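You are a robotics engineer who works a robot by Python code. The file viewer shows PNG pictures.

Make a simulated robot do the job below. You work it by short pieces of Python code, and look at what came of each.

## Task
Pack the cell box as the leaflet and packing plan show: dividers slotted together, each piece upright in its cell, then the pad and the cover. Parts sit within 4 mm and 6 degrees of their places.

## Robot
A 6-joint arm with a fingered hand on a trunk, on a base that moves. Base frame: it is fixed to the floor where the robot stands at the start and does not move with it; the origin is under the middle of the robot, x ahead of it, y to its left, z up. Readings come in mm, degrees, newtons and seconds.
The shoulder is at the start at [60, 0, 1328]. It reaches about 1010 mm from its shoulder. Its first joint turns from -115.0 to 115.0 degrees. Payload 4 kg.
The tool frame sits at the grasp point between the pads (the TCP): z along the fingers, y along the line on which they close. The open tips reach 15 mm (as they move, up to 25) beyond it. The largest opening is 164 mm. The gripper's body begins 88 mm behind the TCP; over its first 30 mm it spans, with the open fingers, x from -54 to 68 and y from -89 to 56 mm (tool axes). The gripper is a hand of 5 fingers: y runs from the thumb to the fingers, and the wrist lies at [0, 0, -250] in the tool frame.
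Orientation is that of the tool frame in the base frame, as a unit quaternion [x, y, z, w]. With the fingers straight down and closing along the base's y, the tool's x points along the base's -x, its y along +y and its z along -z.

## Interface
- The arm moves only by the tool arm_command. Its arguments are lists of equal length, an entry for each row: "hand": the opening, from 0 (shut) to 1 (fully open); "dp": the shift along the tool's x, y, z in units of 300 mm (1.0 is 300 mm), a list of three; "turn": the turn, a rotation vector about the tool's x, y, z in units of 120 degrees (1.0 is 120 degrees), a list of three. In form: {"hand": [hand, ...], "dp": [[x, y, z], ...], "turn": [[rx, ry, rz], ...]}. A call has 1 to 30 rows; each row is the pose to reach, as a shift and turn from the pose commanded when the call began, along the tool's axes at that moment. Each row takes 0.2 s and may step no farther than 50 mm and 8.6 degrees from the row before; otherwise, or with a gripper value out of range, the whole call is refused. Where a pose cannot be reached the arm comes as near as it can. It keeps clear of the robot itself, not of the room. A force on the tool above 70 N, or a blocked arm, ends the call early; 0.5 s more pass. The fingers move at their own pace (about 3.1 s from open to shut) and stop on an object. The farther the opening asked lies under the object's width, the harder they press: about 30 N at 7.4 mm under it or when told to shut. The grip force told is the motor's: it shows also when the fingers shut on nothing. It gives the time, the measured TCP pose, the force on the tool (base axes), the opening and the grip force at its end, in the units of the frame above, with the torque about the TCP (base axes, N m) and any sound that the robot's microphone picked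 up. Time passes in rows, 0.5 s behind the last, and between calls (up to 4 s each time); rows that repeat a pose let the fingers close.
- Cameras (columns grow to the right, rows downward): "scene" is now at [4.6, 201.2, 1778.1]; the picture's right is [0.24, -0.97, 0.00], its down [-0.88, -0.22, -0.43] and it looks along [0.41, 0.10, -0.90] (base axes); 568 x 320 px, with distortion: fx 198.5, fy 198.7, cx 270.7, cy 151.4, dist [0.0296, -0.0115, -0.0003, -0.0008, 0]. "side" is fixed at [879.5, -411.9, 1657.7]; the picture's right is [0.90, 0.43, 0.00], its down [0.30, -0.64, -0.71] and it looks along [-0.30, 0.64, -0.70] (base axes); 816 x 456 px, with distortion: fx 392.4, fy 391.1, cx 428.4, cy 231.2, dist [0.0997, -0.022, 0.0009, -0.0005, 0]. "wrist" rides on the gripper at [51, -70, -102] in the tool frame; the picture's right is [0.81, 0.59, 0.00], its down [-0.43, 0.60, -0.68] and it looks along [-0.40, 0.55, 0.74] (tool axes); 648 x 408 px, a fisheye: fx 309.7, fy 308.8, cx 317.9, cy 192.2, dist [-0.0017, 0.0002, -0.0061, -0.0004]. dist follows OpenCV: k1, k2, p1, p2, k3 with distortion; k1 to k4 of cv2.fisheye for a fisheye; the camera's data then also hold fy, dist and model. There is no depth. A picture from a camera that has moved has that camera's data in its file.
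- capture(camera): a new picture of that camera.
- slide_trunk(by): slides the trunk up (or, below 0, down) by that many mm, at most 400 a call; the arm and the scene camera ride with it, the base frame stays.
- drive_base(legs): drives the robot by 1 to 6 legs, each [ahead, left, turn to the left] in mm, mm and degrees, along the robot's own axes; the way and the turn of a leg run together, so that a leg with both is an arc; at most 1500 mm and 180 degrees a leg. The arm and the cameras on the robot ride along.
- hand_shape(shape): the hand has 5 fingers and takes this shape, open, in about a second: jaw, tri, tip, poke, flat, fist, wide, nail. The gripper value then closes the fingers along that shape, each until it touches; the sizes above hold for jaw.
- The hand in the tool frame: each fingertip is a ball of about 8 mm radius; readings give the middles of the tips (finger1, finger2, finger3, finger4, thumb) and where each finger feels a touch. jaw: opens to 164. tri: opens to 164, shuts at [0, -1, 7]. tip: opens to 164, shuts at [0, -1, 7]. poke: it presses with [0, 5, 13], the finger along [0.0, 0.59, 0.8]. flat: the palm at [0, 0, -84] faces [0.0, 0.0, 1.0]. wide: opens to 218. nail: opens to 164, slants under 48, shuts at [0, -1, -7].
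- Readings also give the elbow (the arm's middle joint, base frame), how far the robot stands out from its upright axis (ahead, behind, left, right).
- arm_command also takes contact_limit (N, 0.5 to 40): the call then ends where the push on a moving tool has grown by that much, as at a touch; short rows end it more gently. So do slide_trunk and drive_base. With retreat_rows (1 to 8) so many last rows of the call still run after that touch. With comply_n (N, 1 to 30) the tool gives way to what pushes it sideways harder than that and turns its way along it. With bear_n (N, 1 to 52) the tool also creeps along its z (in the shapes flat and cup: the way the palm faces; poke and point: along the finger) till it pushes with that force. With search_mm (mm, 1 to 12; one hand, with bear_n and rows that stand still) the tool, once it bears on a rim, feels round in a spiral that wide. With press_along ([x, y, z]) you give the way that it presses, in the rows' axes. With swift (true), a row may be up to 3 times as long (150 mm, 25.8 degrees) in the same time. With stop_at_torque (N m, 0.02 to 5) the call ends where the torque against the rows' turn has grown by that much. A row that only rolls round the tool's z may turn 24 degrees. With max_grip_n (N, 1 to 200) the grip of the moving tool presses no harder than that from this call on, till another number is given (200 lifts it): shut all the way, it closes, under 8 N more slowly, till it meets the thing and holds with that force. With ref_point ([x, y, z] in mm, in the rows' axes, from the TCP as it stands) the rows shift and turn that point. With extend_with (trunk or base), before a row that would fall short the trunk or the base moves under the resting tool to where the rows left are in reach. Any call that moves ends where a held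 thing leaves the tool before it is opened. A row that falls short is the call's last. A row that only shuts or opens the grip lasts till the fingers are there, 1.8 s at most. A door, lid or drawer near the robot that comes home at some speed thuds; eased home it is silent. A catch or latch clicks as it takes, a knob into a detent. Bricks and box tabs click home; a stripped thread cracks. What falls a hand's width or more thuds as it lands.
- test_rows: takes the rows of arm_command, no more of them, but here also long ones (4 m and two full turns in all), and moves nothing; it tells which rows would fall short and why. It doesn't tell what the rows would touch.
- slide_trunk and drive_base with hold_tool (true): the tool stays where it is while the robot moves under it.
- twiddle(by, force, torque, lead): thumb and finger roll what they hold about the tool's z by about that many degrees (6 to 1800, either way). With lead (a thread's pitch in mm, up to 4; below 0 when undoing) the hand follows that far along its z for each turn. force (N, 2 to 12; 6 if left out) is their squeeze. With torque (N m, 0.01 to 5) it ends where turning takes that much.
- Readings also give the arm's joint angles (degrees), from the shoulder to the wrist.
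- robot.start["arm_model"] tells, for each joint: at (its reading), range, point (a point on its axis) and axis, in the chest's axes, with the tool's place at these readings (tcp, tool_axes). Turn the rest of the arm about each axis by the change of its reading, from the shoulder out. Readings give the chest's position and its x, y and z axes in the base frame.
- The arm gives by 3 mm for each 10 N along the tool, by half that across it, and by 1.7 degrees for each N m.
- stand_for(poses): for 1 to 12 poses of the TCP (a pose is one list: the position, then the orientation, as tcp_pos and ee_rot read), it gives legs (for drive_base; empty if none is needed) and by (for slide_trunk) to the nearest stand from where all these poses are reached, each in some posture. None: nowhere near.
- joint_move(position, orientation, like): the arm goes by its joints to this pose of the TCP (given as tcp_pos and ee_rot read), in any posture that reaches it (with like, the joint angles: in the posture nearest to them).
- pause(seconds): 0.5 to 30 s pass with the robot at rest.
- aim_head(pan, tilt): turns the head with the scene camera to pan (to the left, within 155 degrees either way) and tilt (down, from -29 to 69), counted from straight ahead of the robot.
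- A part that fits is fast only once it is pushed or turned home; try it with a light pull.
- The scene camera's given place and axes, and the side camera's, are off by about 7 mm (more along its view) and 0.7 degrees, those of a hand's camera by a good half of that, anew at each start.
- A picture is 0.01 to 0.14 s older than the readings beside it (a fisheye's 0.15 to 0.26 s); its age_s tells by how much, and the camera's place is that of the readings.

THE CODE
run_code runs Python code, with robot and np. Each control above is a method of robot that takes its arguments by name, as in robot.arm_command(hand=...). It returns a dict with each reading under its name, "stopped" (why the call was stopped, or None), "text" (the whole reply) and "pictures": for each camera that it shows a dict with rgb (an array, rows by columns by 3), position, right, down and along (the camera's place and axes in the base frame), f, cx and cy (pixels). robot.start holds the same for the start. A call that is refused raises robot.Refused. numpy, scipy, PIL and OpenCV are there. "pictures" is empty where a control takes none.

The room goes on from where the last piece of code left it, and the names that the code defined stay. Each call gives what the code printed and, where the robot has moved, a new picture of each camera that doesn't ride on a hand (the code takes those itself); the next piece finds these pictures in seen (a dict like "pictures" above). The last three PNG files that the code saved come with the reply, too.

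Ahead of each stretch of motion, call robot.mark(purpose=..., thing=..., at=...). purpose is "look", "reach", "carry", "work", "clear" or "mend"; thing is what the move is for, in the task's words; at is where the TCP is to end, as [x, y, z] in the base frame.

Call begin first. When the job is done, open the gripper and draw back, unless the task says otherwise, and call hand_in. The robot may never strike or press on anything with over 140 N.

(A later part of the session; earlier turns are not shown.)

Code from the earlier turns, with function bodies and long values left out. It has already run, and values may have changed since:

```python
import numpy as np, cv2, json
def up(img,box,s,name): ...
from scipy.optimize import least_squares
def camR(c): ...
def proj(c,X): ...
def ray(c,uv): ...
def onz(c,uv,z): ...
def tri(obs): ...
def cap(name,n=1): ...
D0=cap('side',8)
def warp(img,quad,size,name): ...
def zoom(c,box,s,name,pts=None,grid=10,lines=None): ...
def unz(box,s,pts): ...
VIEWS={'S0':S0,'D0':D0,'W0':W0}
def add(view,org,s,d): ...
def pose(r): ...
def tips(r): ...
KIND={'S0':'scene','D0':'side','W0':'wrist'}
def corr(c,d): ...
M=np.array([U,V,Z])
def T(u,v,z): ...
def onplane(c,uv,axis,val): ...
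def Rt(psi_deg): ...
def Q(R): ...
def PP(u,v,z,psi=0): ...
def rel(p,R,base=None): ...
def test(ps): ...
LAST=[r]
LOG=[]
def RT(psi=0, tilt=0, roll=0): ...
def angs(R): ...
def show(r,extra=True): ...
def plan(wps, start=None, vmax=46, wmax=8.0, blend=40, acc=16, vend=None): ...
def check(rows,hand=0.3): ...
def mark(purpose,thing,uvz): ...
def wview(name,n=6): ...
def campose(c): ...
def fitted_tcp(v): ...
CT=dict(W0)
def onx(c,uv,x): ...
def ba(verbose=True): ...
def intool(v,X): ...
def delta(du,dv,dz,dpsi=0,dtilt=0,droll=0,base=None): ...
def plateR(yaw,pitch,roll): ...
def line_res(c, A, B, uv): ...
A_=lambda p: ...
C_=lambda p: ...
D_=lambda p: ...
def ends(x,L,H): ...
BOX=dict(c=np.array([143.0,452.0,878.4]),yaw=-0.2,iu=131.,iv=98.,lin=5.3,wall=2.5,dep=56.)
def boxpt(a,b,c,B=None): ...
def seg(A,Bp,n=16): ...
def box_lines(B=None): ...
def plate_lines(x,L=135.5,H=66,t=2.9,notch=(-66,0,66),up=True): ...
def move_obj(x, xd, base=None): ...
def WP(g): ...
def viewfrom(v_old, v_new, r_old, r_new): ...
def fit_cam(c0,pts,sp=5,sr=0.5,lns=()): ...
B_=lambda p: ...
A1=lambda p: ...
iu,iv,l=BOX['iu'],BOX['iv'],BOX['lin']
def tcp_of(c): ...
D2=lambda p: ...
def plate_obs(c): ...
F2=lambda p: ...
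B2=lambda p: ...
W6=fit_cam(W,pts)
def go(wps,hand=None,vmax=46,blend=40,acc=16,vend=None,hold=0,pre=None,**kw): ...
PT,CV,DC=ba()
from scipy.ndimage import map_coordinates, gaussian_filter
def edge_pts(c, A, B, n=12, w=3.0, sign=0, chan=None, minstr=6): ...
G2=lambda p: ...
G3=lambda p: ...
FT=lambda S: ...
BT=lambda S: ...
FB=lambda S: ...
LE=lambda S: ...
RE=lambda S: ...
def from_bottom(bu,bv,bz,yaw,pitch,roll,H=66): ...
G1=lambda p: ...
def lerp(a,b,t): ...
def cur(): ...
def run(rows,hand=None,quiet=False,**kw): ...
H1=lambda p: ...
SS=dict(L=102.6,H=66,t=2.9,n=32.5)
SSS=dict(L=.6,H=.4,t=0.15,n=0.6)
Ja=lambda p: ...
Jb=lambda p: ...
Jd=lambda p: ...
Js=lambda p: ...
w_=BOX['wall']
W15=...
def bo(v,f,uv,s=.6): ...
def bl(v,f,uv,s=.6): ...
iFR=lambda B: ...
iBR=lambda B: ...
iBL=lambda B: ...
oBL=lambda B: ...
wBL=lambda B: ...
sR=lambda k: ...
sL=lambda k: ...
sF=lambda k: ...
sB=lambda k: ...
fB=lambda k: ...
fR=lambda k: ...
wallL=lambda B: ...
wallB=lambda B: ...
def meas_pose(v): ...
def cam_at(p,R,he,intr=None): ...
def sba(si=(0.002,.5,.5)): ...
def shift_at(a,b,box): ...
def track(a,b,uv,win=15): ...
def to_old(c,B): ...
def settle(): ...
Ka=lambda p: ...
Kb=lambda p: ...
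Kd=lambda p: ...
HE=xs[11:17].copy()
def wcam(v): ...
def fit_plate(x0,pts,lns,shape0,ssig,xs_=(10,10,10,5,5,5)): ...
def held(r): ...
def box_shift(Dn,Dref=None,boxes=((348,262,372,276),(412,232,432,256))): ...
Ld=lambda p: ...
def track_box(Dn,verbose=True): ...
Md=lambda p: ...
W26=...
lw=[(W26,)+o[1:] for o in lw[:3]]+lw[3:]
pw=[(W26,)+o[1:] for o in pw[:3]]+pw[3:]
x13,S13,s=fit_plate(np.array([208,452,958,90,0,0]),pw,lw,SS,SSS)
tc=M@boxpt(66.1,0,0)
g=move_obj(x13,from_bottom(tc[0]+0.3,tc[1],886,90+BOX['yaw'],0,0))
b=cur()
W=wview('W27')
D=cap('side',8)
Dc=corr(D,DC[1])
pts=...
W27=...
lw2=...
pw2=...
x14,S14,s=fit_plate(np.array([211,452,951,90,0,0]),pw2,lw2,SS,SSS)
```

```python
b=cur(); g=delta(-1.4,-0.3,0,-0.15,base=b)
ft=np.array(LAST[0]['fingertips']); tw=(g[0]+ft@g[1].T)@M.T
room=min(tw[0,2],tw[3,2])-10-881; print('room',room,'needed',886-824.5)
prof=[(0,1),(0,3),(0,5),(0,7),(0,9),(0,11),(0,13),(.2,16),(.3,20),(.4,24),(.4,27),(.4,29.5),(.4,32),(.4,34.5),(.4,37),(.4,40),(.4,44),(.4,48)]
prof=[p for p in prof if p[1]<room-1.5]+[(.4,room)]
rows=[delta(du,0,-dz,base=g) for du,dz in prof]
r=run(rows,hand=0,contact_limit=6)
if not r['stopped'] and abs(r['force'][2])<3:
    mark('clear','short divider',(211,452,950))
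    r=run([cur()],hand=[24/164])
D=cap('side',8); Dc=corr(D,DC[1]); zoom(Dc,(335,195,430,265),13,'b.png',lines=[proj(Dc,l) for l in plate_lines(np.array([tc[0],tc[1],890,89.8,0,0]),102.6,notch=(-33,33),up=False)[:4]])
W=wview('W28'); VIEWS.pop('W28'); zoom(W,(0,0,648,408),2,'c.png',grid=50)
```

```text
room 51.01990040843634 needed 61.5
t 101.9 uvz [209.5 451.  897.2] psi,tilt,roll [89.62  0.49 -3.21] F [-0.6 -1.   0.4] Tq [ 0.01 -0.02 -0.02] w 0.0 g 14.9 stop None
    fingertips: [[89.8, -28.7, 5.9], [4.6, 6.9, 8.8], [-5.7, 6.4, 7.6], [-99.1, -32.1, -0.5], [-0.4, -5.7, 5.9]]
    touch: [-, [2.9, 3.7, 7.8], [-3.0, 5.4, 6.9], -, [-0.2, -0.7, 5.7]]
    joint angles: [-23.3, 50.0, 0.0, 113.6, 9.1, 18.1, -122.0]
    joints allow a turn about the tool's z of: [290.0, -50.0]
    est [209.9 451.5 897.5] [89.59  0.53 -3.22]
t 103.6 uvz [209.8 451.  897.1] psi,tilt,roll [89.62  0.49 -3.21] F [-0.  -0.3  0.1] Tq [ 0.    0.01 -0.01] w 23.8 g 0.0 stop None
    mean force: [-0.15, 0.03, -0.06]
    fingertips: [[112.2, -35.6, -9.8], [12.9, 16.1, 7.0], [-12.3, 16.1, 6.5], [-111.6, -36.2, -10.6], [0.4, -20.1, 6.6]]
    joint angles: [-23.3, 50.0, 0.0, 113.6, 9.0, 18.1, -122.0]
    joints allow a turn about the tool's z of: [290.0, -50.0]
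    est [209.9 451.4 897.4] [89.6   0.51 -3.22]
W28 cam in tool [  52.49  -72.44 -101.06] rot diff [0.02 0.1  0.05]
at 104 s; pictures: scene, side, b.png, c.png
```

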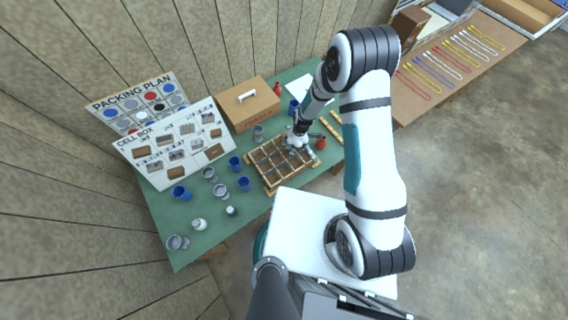

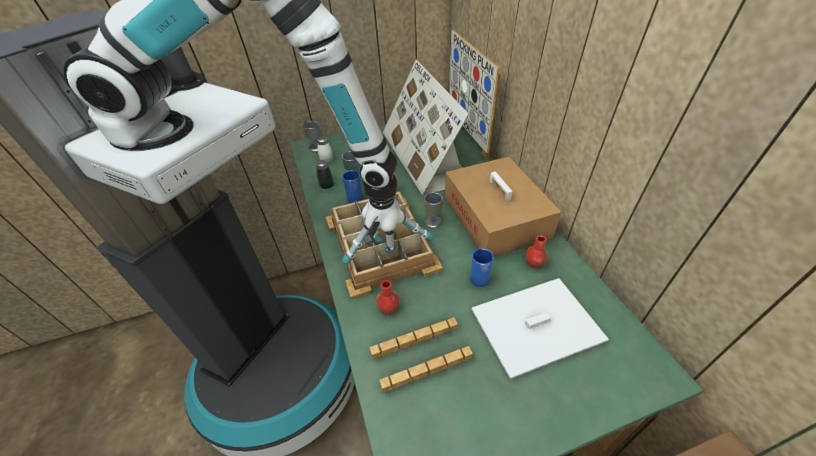

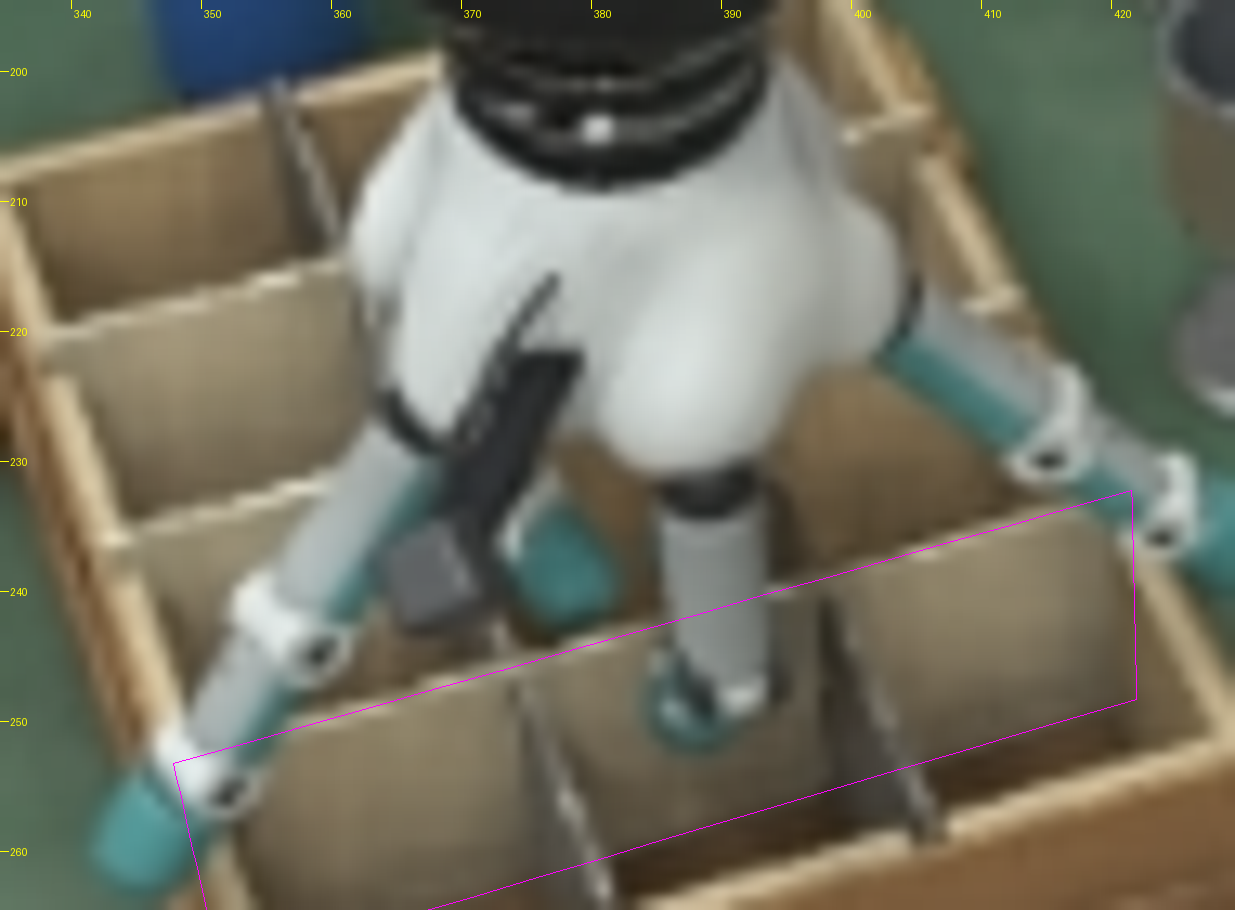

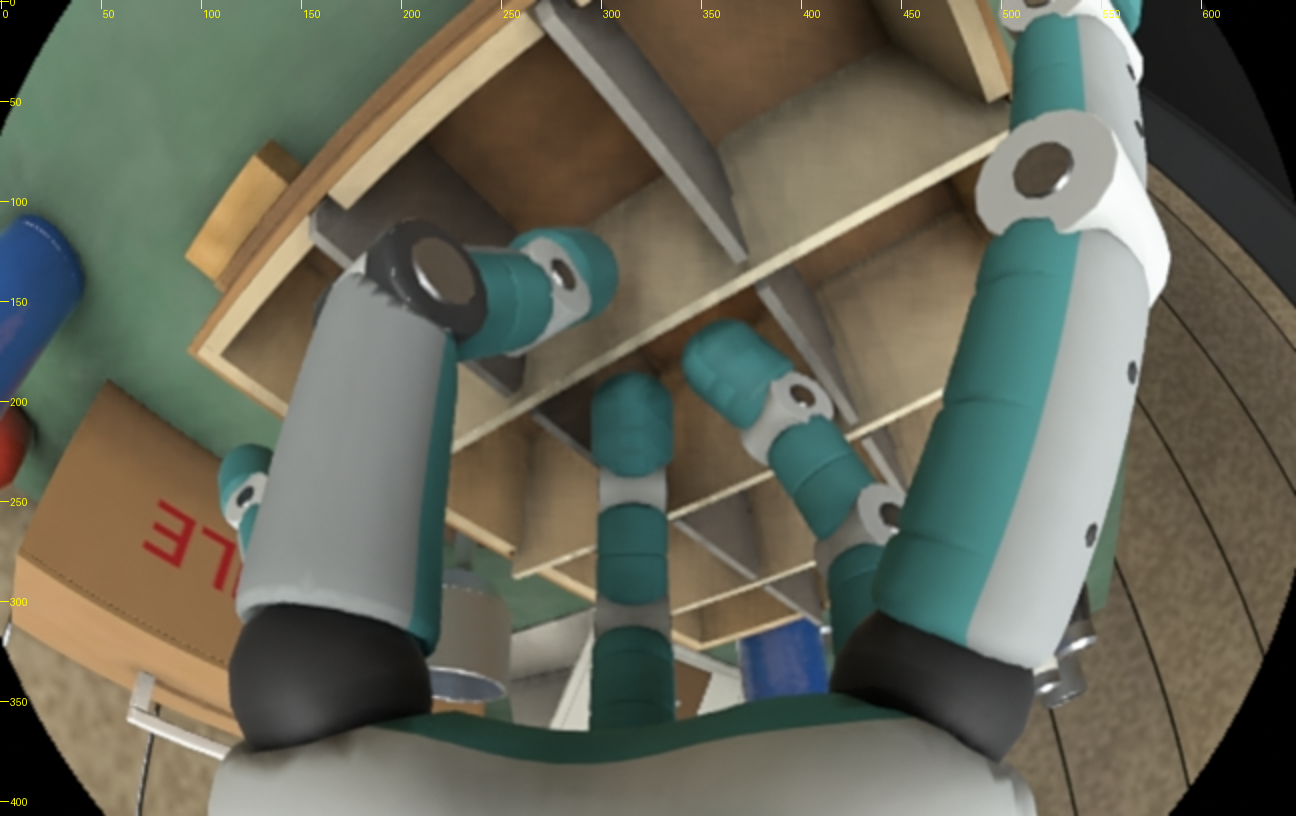

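```python
for k in ['tum1','tum2','tum3','tum4','gob1','gob2','gob3','gob4','vase1','vase2','salt','pepper','pFL','pBL','pBR','pFR','cFL','cBL','cBR','cFR']: print(k,(M@PT[k]).round(1))
def ring(u,v,z,r,n=40): 
    a=np.linspace(0,2*np.pi,n); return np.c_[u+r*np.cos(a),v+r*np.sin(a),z+0*a]@M
def prof_lines(c,k,prof):
    q=M@PT[k]; return [proj(c,ring(q[0],q[1],z,r)) for z,r in prof]
c=CV['W2']; c['rgb']=VIEWS['W2']['rgb']
zoom(c,(530,150,648,345),5,'a.png',lines=prof_lines(c,'tum4',[(911,24),(822,22)])+prof_lines(c,'vase2',[(913,11),(886,11),(866,25),(845,25),(822,16)]))
c=W15
zoom(c,(90,110,200,240),7,'b.png',lines=prof_lines(c,'gob4',[(911,24),(872,22),(824,22)]))
c=W6
zoom(c,(30,130,140,250),8,'c.png',lines=prof_lines(c,'vase1',[(913,11),(886,11),(866,25),(845,25),(822,16)]))
```

```text
tum1 [-336.9  552.9  909.9]
tum2 [-82.6 435.4 909.9]
tum3 [-68.3 543.3 909.9]
tum4 [368.7 659.5 909.8]
gob1 [-429.8  374.7  910. ]
gob2 [-187.2  458.2  910. ]
gob3 [-194.  562.  910.]
gob4 [114.  630.3 910.1]
vase1 [362.5 406.4 912. ]
vase2 [372.6 826.5 911.9]
salt [-332.3  392.9  903.6]
pepper [-192.2  364.2  903.6]
pFL [446.  596.1 825.9]
pBL [447.2 851.8 826. ]
pBR [636.  851.9 826. ]
pFR [636.1 594.4 826. ]
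cFL [ 25.8 709.  923.6]
cBL [ 27.7 926.2 923.5]
cBR [312.8 926.4 923.7]
cFR [311.9 706.2 923.4]
at 104 s; pictures: a.png, b.png, c.png
```

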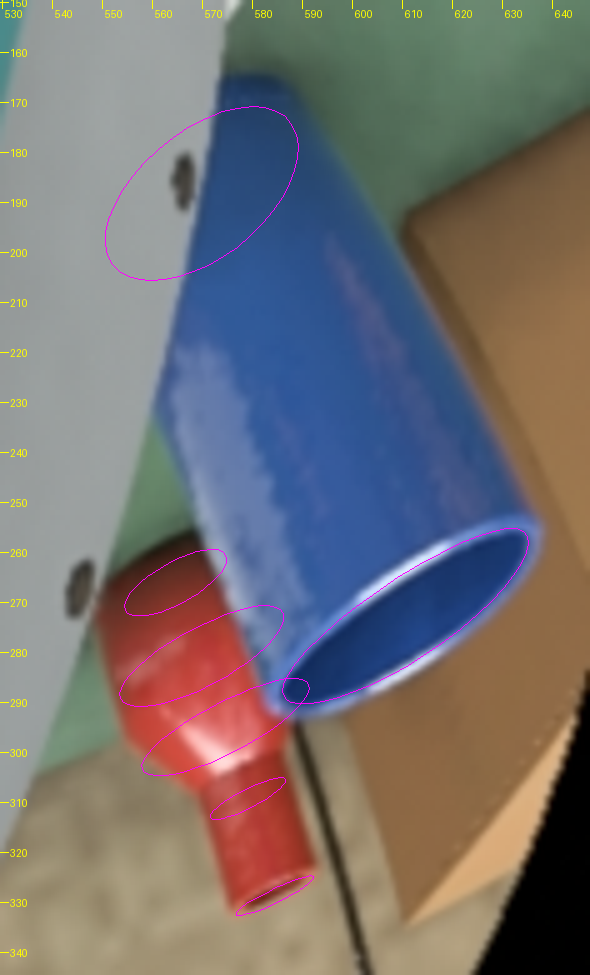

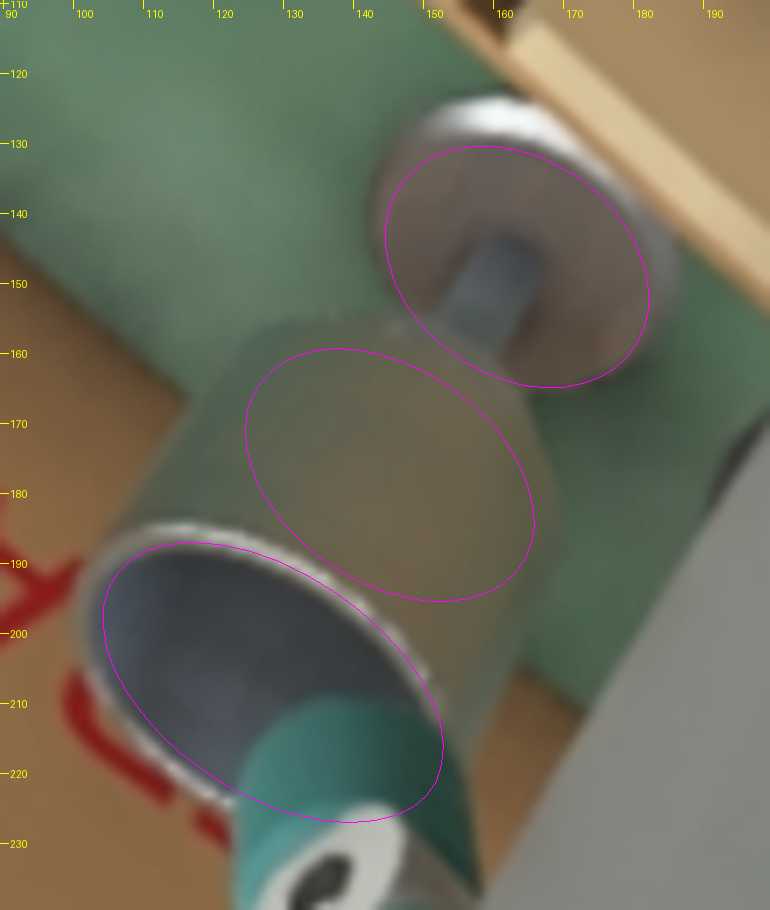

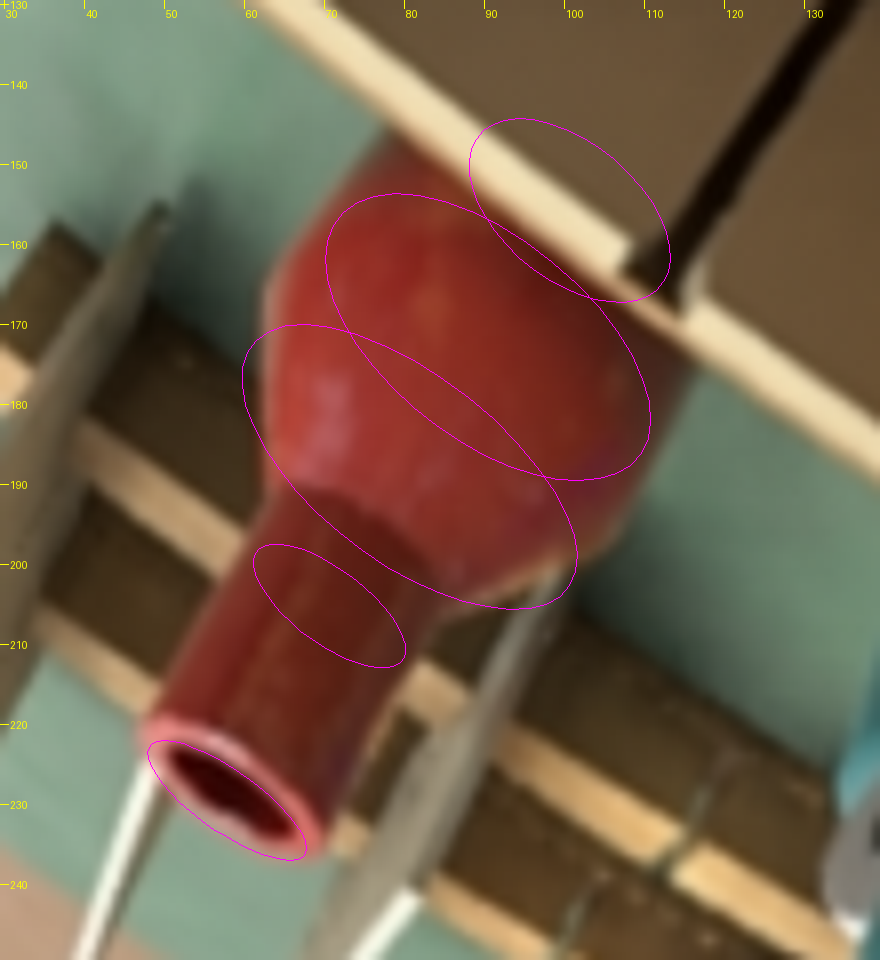

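```python
ZT=817.; ZF=824.5
PROF={'tum':[(0,25),(93,26.7)],'gob':[(0,25),(5,25),(6,5),(38,5),(50,26),(93,27)],'vase':[(0,20),(15,27),(42,27),(62,12.5),(95,12.3)],'salt':[(0,26),(30,26),(72,17),(87,16.5)]}
PROF['pepper']=PROF['salt']
def kind(k): return k.rstrip('1234')
OBJ={k:np.r_[(M@PT[k])[:2],ZT] for k in ['tum1','tum2','tum3','tum4','gob1','gob2','gob3','gob4','vase1','vase2','salt','pepper']}
def sd_piece(P,k,b):
    pr=np.array(PROF[kind(k)],float); zz=np.linspace(0,pr[-1,0],32); rr=np.interp(zz,pr[:,0],pr[:,1])
    r=np.hypot(P[:,0]-b[0],P[:,1]-b[1])[:,None]; z=(P[:,2]-b[2])[:,None]
    return np.hypot(np.maximum(r-rr,0),z-zz).min(1)
def sd_box(P,lo,hi): return np.linalg.norm(np.maximum(np.maximum(np.array(lo)-P,P-np.array(hi)),0),axis=1)
def hand_pts(r_tip,idle):
    out=[]
    for a in (-90,54,126):
        e=np.array([np.cos(np.radians(a)),np.sin(np.radians(a))]); f=(r_tip-19)/71
        J=[(r_tip,7),(r_tip+13-17*f,-13),(r_tip+31-45*f,-40),(47,-85)]
        for (r0,z0),(r1,z1) in zip(J[:-1],J[1:]):
            for t in np.linspace(0,1,6): out.append([*(e*(r0+(r1-r0)*t)),z0+(z1-z0)*t])
    for s in(-1,1):
        for tip in idle:
            A=np.array([s*tip[0],tip[1],tip[2]]); B=np.array([s*45,-15,-85.])
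            out+=list(seg(A,B,14))
    return np.array(out)
IDLE=[(112,-36.5,-10),(100,-32,0),(88,-28.5,5.5)]
def clearance(uvz,psi,r_tips,objs,tilt=0,detail=False):
    best=(99,'')
    for rt in r_tips:
        P=(T(*uvz)+hand_pts(rt,IDLE)@RT(psi,tilt).T)@M.T
        for k,b in objs.items():
            if np.hypot(b[0]-uvz[0],b[1]-uvz[1])<200: best=min(best,(sd_piece(P,k,b).min()-9.5,k))
        c=BOX['c']
        best=min(best,(sd_box(P,(c[0]-139,c[1]-106,810),(c[0]+139,c[1]+106,890.5)).min()-9.5,'box'),(sd_box(P,(26,706,810),(313,927,924)).min()-9.5,'cover'))
        lf=P[(P[:,0]<0)&(P[:,0]>-445)]
        if len(lf): best=min(best,((-(lf[:,1]-633)*0.868+(lf[:,2]-825)*0.497).min()-9.5,'leaflet'))
    return best
def cell(i,j): return (M@boxpt((i-2.5)*66.1,(j-2)*66.1,0))[:2]   # i 1..4 left to right, j 1 front..3 back
GR={'tum':(26.7,12),'gob':(27,12),'vase':(12.3,11),'salt':(16.5,8),'pepper':(16.5,8)}
SEQ=[('vase1',3,3),('tum4',4,3),('gob4',2,3),('tum3',1,3),('pepper',3,2),('salt',2,2),('gob2',4,2),('gob3',1,2),('tum2',4,1),('gob1',3,1),('tum1',2,1),('vase2',1,1)]
objs=dict(OBJ); psis=[-45,-35,-25,-18,-12,-6,0,6,12,18,25,35,45]
print(' '*22,np.array(psis))
for k,i,j in SEQ:
    Rr,dep=GR[kind(k)]; H=PROF[kind(k)][-1][0]; b=objs.pop(k)
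    a=[clearance((b[0],b[1],ZT+H-dep+7),p,[Rr+8,Rr+17],objs)[0] for p in psis]
    c=cell(i,j); d=[clearance((c[0],c[1],ZF+H-dep+7),p,[Rr+8,Rr+13],objs)[0] for p in psis]
    objs[k]=np.r_[c,ZF]
    print(f'{k:8s} pick ',' '*7,np.round(a).astype(int)); print(f'{k:8s} place',i,j,' '*3,np.round(d).astype(int))
```

```text
[-45 -35 -25 -18 -12  -6   0   6  12  18  25  35  45]
vase1    pick          [ 2  2  2  2  2  2  2  2  2  3  7 19 35]
vase1    place 3 3     [8 8 8 8 8 8 8 8 8 8 8 8 8]
tum4     pick          [-10   3  23  30  25  20  15  12  10  10  13  19  29]
tum4     place 4 3     [ 6  6  0 -2 -1  3  6  6  6  6  6  5  0]
gob4     pick          [-8 -3  3  8 15 20 19 20 15  8  3  0  0]
gob4     place 2 3     [ 0  5  6  6  6  6  6 -4 -6 -8 -5  5  6]
tum3     pick          [ 5 -8 -8 -8 -2  0  0  0 -3 -4 -2  6  1]
tum3     place 1 3     [-10  -8  -2   4   6   1  -5  -8  -9  -9  -9  -5   4]
pepper   pick          [15  5  5 12 22 27 27 23 20 18 16  1 -7]
pepper   place 3 2     [-7  2  4  4  4  4  4  4  4  4  4  4 -7]
salt     pick          [24 10 -6 -9 -9 -9 -9 -9 -3  6 17  9  6]
salt     place 2 2     [-7 -7 -6 -4 -1  2  4  2 -2 -4 -6 -7 -6]
gob2     pick          [20 18 18  7 -4 -9 -9 -9 -9 -8  0 16 18]
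gob2     place 4 2     [-10 -10 -10  -9  -5  -1   3  -1  -5  -9 -10 -10 -10]
gob3     pick          [26 16  0 -4 -4 -2  6 17 29 41 51 50 50]
gob3     place 1 2     [-10 -10 -10  -9  -7  -7  -3  -1  -5  -9 -10 -10 -10]
tum2     pick          [34 20  9  5  3  1  0  0 -4 -9 -9 -9  2]
tum2     place 4 1     [-10 -10 -10  -9  -5  -1   3  -1  -5  -9 -10 -10 -10]
gob1     pick          [99 99 99 99 99 99 99 99 99 99 99 99 99]
gob1     place 3 1     [-10  -8  -1   3   6   1  -5  -8  -9  -9  -9  -5  -8]
tum1     pick          [58 58 59 60 62 63 66 63 62 60 59 58 58]
tum1     place 2 1     [-10  -8  -2   3   6   1  -5  -8  -9  -9  -9  -5  -4]
vase2    pick          [-10 -10 -10 -10 -10 -10 -10 -10 -10 -10 -10 -10  -3]
vase2    place 1 1     [-1 -2 -1  1  3  2 -3 -8 -9 -9 -9 -4 -1]
at 104 s; pictures: none, as the robot has not moved
```

```python
import itertools, functools
zoom(D0,(300,125,340,195),14,'a.png',lines=prof_lines(corr(D0,DC[1]),'pepper',[(904,16.5),(889,17),(847,24),(817,24)])+prof_lines(corr(D0,DC[1]),'salt',[(904,16.5),(889,17),(847,24),(817,24)]))
PROF['salt']=PROF['pepper']=[(0,24),(30,24),(72,17),(87,16.5)]
GR={'tum':(26.7,11),'gob':(27,11),'vase':(12.3,11),'salt':(16.5,7.5),'pepper':(16.5,7.5)}
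PLAN={3:['tum','gob','vase','tum'],2:['gob','salt','pepper','gob'],1:['vase','tum','gob','tum']}
PS=np.arange(-96,97,4)
@functools.lru_cache(None)
def best_place(j,i,done):
    o={}
    for jj in (3,2,1):
        for ii in range(1,5):
            if jj>j or (jj==j and ii in done): o[PLAN[jj][ii-1]+'1234'[ii-1]*jj]=np.r_[cell(ii,jj),ZF]
    k=PLAN[j][i-1]; Rr,dep=GR[k]; H=PROF[k][-1][0]; c=cell(i,j)
    s=np.array([clearance((c[0],c[1],ZF+H-dep+7),p,[Rr+8,Rr+12.5],o)[0] for p in PS])
    sm=np.minimum(np.minimum(s,np.r_[s[1:],s[-1]]+2),np.r_[s[0],s[:-1]]+2)
    n=np.argmax(np.minimum(sm,6)-np.abs(PS)*0.01); return round(float(s[n]),1),int(PS[n])
for j in (3,2,1):
    res=[]
    for perm in itertools.permutations(range(1,5)):
        v=[best_place(j,i,tuple(sorted(perm[:n]))) for n,i in enumerate(perm)]
        res.append((min(x[0] for x in v),-sum(abs(x[1]) for x in v),perm,v))
    res.sort(reverse=True)
    for x in res[:(8 if j!=1 else 24)]: print(j,x)
```

```text
3 (6.5, -28, (1, 2, 3, 4), [(6.5, 0), (6.5, 12), (8.4, 12), (6.5, 4)])
3 (6.5, -52, (3, 4, 2, 1), [(8.5, 0), (6.5, 0), (6.5, -4), (6.5, 48)])
3 (6.5, -52, (3, 2, 4, 1), [(8.5, 0), (6.5, 0), (6.5, 4), (6.5, 48)])
3 (6.5, -52, (3, 2, 1, 4), [(8.5, 0), (6.5, 0), (6.5, 48), (6.5, 4)])
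3 (6.5, -64, (4, 3, 2, 1), [(6.5, 0), (8.3, -12), (6.5, -4), (6.5, 48)])
3 (6.5, -64, (2, 3, 4, 1), [(6.5, 0), (8.4, 12), (6.5, 4), (6.5, 48)])
3 (6.5, -64, (2, 3, 1, 4), [(6.5, 0), (8.4, 12), (6.5, 48), (6.5, 4)])
3 (6.5, -64, (2, 1, 3, 4), [(6.5, 0), (6.5, 48), (8.4, 12), (6.5, 4)])
2 (4.0, -152, (3, 2, 4, 1), [(4.0, 0), (4.0, 0), (5.4, 76), (5.1, -76)])
2 (4.0, -152, (3, 2, 1, 4), [(4.0, 0), (4.0, 0), (5.1, -76), (5.4, 76)])
2 (4.0, -152, (2, 3, 4, 1), [(4.0, 0), (4.0, 0), (5.4, 76), (5.1, -76)])
2 (4.0, -152, (2, 3, 1, 4), [(4.0, 0), (4.0, 0), (5.1, -76), (5.4, 76)])
2 (4.0, -156, (2, 1, 3, 4), [(4.0, 0), (5.1, -76), (4.0, 4), (5.4, 76)])
2 (4.0, -244, (2, 4, 3, 1), [(4.0, 0), (6.5, 76), (4.0, -92), (5.1, -76)])
2 (4.0, -244, (2, 4, 1, 3), [(4.0, 0), (6.5, 76), (5.1, -76), (4.0, -92)])
2 (4.0, -244, (2, 1, 4, 3), [(4.0, 0), (5.1, -76), (6.5, 76), (4.0, -92)])
1 (4.1, -180, (4, 3, 2, 1), [(6.5, 76), (6.5, -12), (6.5, -12), (4.1, -80)])
1 (2.1, -92, (4, 1, 3, 2), [(6.5, 76), (8.2, 0), (3.4, -8), (2.1, -8)])
1 (2.1, -92, (1, 4, 3, 2), [(8.2, 0), (6.5, 76), (3.4, -8), (2.1, -8)])
1 (2.1, -100, (4, 3, 1, 2), [(6.5, 76), (6.5, -12), (6.5, -4), (2.1, -8)])
1 (-0.5, -12, (1, 3, 4, 2), [(8.2, 0), (6.5, 0), (-0.5, 4), (2.1, -8)])
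1 (-0.5, -12, (1, 3, 2, 4), [(8.2, 0), (6.5, 0), (2.1, -8), (-0.5, 4)])
1 (-0.5, -16, (3, 4, 1, 2), [(6.5, 0), (-0.5, 4), (6.5, -4), (2.1, -8)])
1 (-0.5, -16, (3, 1, 4, 2), [(6.5, 0), (6.5, -4), (-0.5, 4), (2.1, -8)])
1 (-0.5, -16, (3, 1, 2, 4), [(6.5, 0), (6.5, -4), (2.1, -8), (-0.5, 4)])
1 (-0.5, -16, (1, 2, 3, 4), [(8.2, 0), (6.5, 0), (6.3, 12), (-0.5, 4)])
1 (-0.5, -96, (3, 4, 2, 1), [(6.5, 0), (-0.5, 4), (6.5, -12), (4.1, -80)])
1 (-0.5, -96, (3, 2, 4, 1), [(6.5, 0), (6.5, -12), (-0.5, 4), (4.1, -80)])
1 (-0.5, -96, (3, 2, 1, 4), [(6.5, 0), (6.5, -12), (4.1, -80), (-0.5, 4)])
1 (-0.5, -96, (2, 3, 4, 1), [(6.5, 0), (6.3, 12), (-0.5, 4), (4.1, -80)])
1 (-0.5, -96, (2, 3, 1, 4), [(6.5, 0), (6.3, 12), (4.1, -80), (-0.5, 4)])
1 (-0.5, -96, (2, 1, 3, 4), [(6.5, 0), (4.1, -80), (6.3, 12), (-0.5, 4)])
1 (-3.8, -76, (1, 2, 4, 3), [(8.2, 0), (6.5, 0), (6.5, 76), (-3.8, 0)])
1 (-3.8, -80, (4, 1, 2, 3), [(6.5, 76), (8.2, 0), (5.3, -4), (-3.8, 0)])
1 (-3.8, -80, (1, 4, 2, 3), [(8.2, 0), (6.5, 76), (5.3, -4), (-3.8, 0)])
1 (-3.8, -156, (2, 4, 3, 1), [(6.5, 0), (6.5, 76), (-3.8, 0), (4.1, -80)])
1 (-3.8, -156, (2, 4, 1, 3), [(6.5, 0), (6.5, 76), (4.1, -80), (-3.8, 0)])
1 (-3.8, -156, (2, 1, 4, 3), [(6.5, 0), (4.1, -80), (6.5, 76), (-3.8, 0)])
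1 (-3.8, -160, (4, 2, 3, 1), [(6.5, 76), (6.5, -4), (-3.8, 0), (4.1, -80)])
1 (-3.8, -160, (4, 2, 1, 3), [(6.5, 76), (6.5, -4), (4.1, -80), (-3.8, 0)])
at 104 s; pictures: a.png
```

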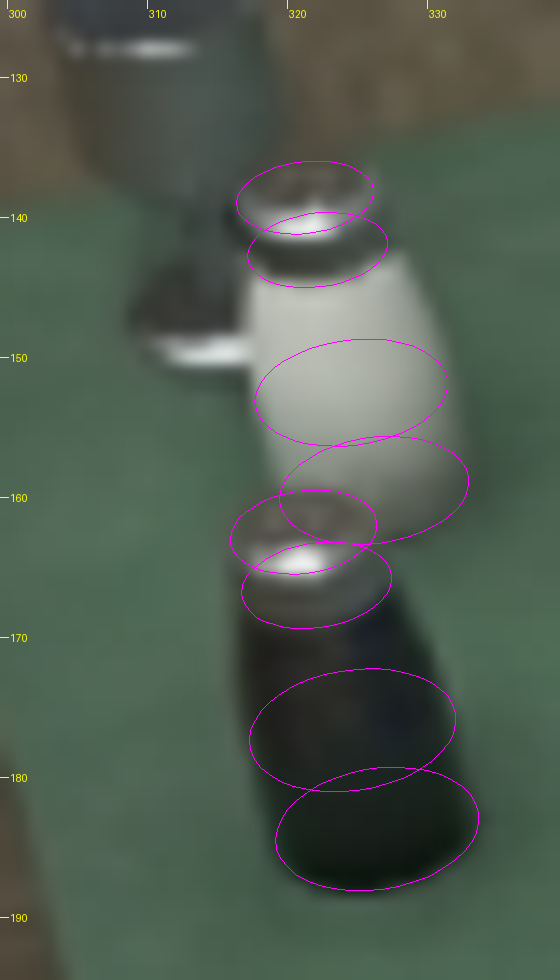

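```python
PROF['salt']=PROF['pepper']=[(0,25),(35,26.5),(71,20),(72,17),(87,17)]
OFF=np.array([1.3,0.9,-1.6])   # box/picture frame minus reading frame
def wcam(v):
    p,R=meas_pose(v); c=cam_at(p,R,HE); c['rgb']=VIEWS[v]['rgb']; c['position']=c['position']+T(*OFF); c['tcp']=(p+T(*OFF),R); return c
NV=[100]
def look():
    settle(); NV[0]+=1; v='W%d'%NV[0]; c=cap('wrist',6); c['_r']=LOG[-1]; VIEWS[v]=c; KIND[v]='x'; return wcam(v)
def finger_mask(c,r=None):
    r=r or LOG[-1]; ct=corr(CT,HE); m=np.zeros((408,648),np.uint8); ft=np.array(r['fingertips'])
    for n,a in enumerate((-18,54,126,198,-90)):
        e=np.array([np.cos(np.radians(a)),np.sin(np.radians(a)),0]); rt=ft[n,:2]@e[:2]
        if n in(0,3): J=[ft[n],e*47+[0,0,-85]]; J=[J[0],J[0]*.55+J[1]*.45+e*3,J[1]]
        else:
            f=(rt-19)/71; J=[ft[n],e*(rt+13-17*f)+[0,0,-13],e*(rt+31-45*f)+[0,0,-40],e*47+[0,0,-85]]
        for A,B in zip(J[:-1],J[1:]):
            for X in seg(A,B,10):
                uv=proj(ct,X)[0]; d=np.linalg.norm(X-ct['position']); cv2.circle(m,(int(uv[0]),int(uv[1])),int(310*np.arcsin(min(.9,13.5/d))),1,-1)
    m[340:]=1; yy,xx=np.mgrid[:408,:648]; m[np.hypot(xx-318,yy-192)>335]=1
    return m
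def piece_rings(k,x,n=72):
    # x: bottom centre u,v,z ; top offset du,dv
    pr=PROF[kind(k)]; H=pr[-1][0]; ax=np.array([x[3],x[4],np.sqrt(H*H-x[3]**2-x[4]**2)])/H
    e1=np.cross([0,1,0],ax); e1/=np.linalg.norm(e1); e2=np.cross(ax,e1); a=np.linspace(0,2*np.pi,n,endpoint=False)
    return [(np.array(x[:3])+h*ax+r*(np.outer(np.cos(a),e1)+np.outer(np.sin(a),e2)))@M for h,r in pr]
def silhouette(c,k,x,step=4):
    rg=piece_rings(k,x); S=4; h,w=c['rgb'].shape[:2]; m=np.zeros((h*S,w*S),np.uint8); uv=[proj(c,r) for r in rg]
    for a,b in zip(uv[:-1],uv[1:]):
        for t0 in np.linspace(0,.75,4):
            pass
    dense=[]; idx=[]
    for i in range(len(rg)-1):
        rs=[rg[i]+(rg[i+1]-rg[i])*t for t in np.linspace(0,1,9)]; us=[proj(c,r) for r in rs]
        for a,b in zip(us[:-1],us[1:]): cv2.fillConvexPoly(m,cv2.convexHull(np.round((np.r_[a,b]+.5)*S-.5).astype(np.int32)),1)
        for t,u in zip(np.linspace(0,1,9),us): dense.append(u); idx+=[(i,t,j) for j in range(len(u))]
    dense=np.concatenate(dense); idx=np.array(idx)
    cs,_=cv2.findContours(m,cv2.RETR_EXTERNAL,cv2.CHAIN_APPROX_NONE)
    if not cs: return None
    C=(max(cs,key=len)[:,0,:]+.5)/S-.5; t=np.roll(C,-8,0)-np.roll(C,8,0); t/=np.linalg.norm(t,axis=1,keepdims=True)+1e-9
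    C=C[::step*S]; N=np.c_[-t[:,1],t[:,0]][::step*S]
    j=np.linalg.norm(C[:,None]-dense[None],axis=2).argmin(1)
    return C,N,idx[j],C-dense[j]
def pts3(k,x,ix):
    rg=np.array(piece_rings(k,x)); i=ix[:,0].astype(int); j=ix[:,2].astype(int); return rg[i,j]+(rg[i+1,j]-rg[i,j])*ix[:,1:2]
def fit_piece(views,k,x0,sig,ws=(6,4,2.5,2),toppri=None,verbose=True):
    # views: list of (cam, mask, sigma px, step, window scale)
    x=np.array(x0,float); G=[np.stack([gaussian_filter(c['rgb'][...,n].astype(float),0.7) for n in range(3)]) for c,*_ in views]
    for w in ws:
        data=[]
        for (c,mask,sp,step,wsn),g in zip(views,G):
            s_=silhouette(c,k,x,step)
            if s_ is None: continue
            C,N,ix,dd=s_; h,wd=g.shape[1:]; ok=(C[:,0]>4)&(C[:,0]<wd-5)&(C[:,1]>4)&(C[:,1]<h-5)
            if mask is not None: ok&=mask[np.clip(C[:,1].astype(int),0,h-1),np.clip(C[:,0].astype(int),0,wd-1)]==0
            C,N,ix,dd=C[ok],N[ok],ix[ok],dd[ok]; ww=max(w*wsn,1.3); s=np.arange(-ww,ww+.01,.2)
            if not len(C): continue
            pr=np.stack([map_coordinates(g[n],[C[:,1:2]+s*N[:,1:2],C[:,0:1]+s*N[:,0:1]],order=3,prefilter=False) for n in range(3)])
            gr=np.linalg.norm(np.gradient(pr,.2,axis=2),axis=0); sc=gr*np.exp(-.5*(s/ww)**2); i=sc.argmax(1); ok=(i>1)&(i<len(s)-2)&(gr[np.arange(len(i)),i]>4)
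            data.append((c,(C+s[i][:,None]*N)[ok],N[ok],ix[ok],dd[ok],sp))
        def res(y):
            r=[(((proj(c,pts3(k,y,ix))+dd-E)*N).sum(1))/sp for c,E,N,ix,dd,sp in data if len(E)]
            return np.concatenate(r) if r else np.zeros(1)
        def full(y):
            r=res(y); r=np.sign(r)*np.sqrt(np.log1p(r**2)); p=[(y-x0)/np.array(sig)]
            if toppri is not None: p.append((y[:2]+y[3:5]-toppri[0])/toppri[1])
            return np.concatenate([r]+p)
        s=least_squares(full,x); x=s.x
    rr=res(x)
    if verbose: print(k,'bottom',x[:3].round(1),'top offset',x[3:].round(1),'n',[len(d[1]) for d in data],'inl',(np.abs(rr)<1.5).mean().round(2),'sd',np.sqrt(np.diag(np.linalg.inv(s.jac.T@s.jac))).round(1))
    return x
def sil_line(c,k,x):
    C=silhouette(c,k,x,1)[0]; return np.r_[C,C[:1]]
def tcpz(k,base): return base+PROF[kind(k)][-1][0]-GR[kind(k)][1]+7
k='vase1'; b=OBJ[k]; mark('reach','vase',(b[0],b[1],908))
q=M@cur()[0]
r=go([((q[0]+2,q[1],950),RT(85,0,-2)),((b[0]-OFF[0],b[1]-OFF[1],955),RT(47)),((b[0]-OFF[0],b[1]-OFF[1],935),RT(45))],hand=lambda p,i,n:(24 if i<2 else 42)/164,blend=30,vend=6)
c=look(); m=finger_mask(c)
x=fit_piece([(c,m,0.8,4,1)],k,np.r_[b,0,0],[4,4,2,.05,.05])
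im=c['rgb'].copy(); im[(cv2.morphologyEx(m,cv2.MORPH_GRADIENT,np.ones((2,2),np.uint8))>0)]=(255,255,0)
zoom(im,(120,0,520,300),3,'a.png',grid=20,lines=[sil_line(c,k,x)]); print((M@c['tcp'][0]).round(1))
```

```text
t 105.8 uvz [363.2 405.9 936.6] psi,tilt,roll [45.23  0.12  0.23] F [-0.2  0.2  0.1] Tq [ 0.01 -0.01  0.  ] w 41.7 g 0.0 stop None
    fingertips: [[111.6, -37.1, -11.1], [17.5, 23.7, 7.0], [-17.4, 22.8, 6.5], [-112.6, -35.8, -10.2], [-0.7, -28.4, 6.0]]
    joint angles: [-5.9, 46.8, 0.0, 109.3, -0.2, 24.0, -86.2]
    joints allow a turn about the tool's z of: [260.0, -80.0]
    est [361.8 405.6 935.5] [45.07  0.04  0.07]
vase1 bottom [363.  408.1 817.2] top offset [-0. -0.] n [60] inl 0.97 sd [0.1 0.2 0.4 0.  0. ]
[364.7 406.7 934.5]
at 106 s; pictures: scene, side, a.png
```

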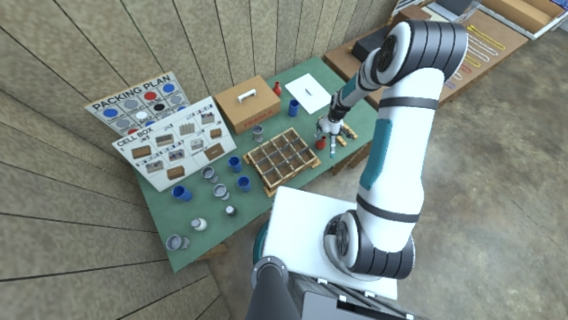

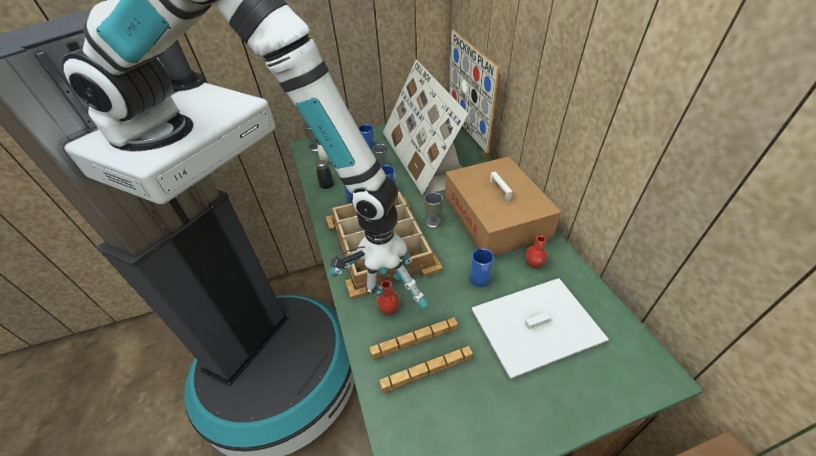

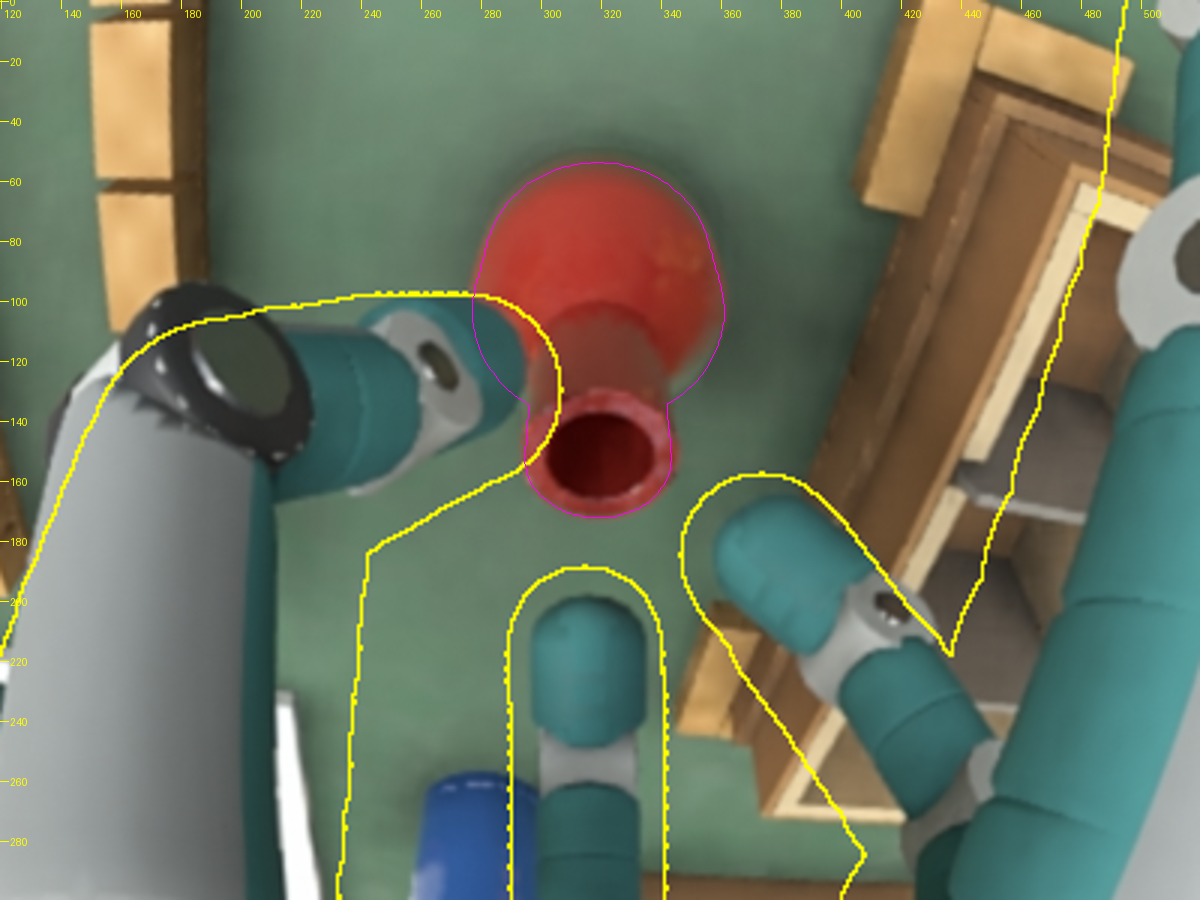

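```python
import inspect
print(OBJ); print(PROF); print(GR); print(BOX)
p,R=cur(); print(M@p, R)
c=look(); zoom(c,(0,0,648,408),2,'w.png')
D=cap('side',8); Dc=corr(D,DC[1]); zoom(Dc,(0,0,816,456),2,'s.png')
```

```text
{'tum1': array([-336.94645788,  552.91385064,  817.        ]), 'tum2': array([-82.56922414, 435.41000967, 817.        ]), 'tum3': array([-68.34089777, 543.29239889, 817.        ]), 'tum4': array([368.68450108, 659.49889916, 817.        ]), 'gob1': array([-429.81561203,  374.68563497,  817.        ]), 'gob2': array([-187.20022786,  458.2089168 ,  817.        ]), 'gob3': array([-193.98548425,  561.95917585,  817.        ]), 'gob4': array([114.0318744 , 630.28228866, 817.        ]), 'vase1': array([362.52467081, 406.37406308, 817.        ]), 'vase2': array([372.62452863, 826.48017201, 817.        ]), 'salt': array([-332.2668636 ,  392.87001223,  817.        ]), 'pepper': array([-192.22522909,  364.15075116,  817.        ])}
{'tum': [(0, 25), (93, 26.7)], 'gob': [(0, 25), (5, 25), (6, 5), (38, 5), (50, 26), (93, 27)], 'vase': [(0, 20), (15, 27), (42, 27), (62, 12.5), (95, 12.3)], 'salt': [(0, 25), (35, 26.5), (71, 20), (72, 17), (87, 17)], 'pepper': [(0, 25), (35, 26.5), (71, 20), (72, 17), (87, 17)]}
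{'tum': (26.7, 11), 'gob': (27, 11), 'vase': (12.3, 11), 'salt': (16.5, 7.5), 'pepper': (16.5, 7.5)}
{'c': array([145.4205191 , 452.41772023, 879.5       ]), 'yaw': np.float64(-0.1886244399779251), 'iu': 131.0, 'iv': 97.5, 'lin': 5.3, 'wall': 2.5, 'dep': 56.0}
[361.82711451 405.59259067 935.48      ] [[-0.99930818 -0.03718652 -0.00057746]
 [-0.03718581  0.99930764 -0.00121071]
 [ 0.00062209 -0.0011884  -0.9999991 ]]
at 107 s; pictures: scene, side, w.png, s.png
```

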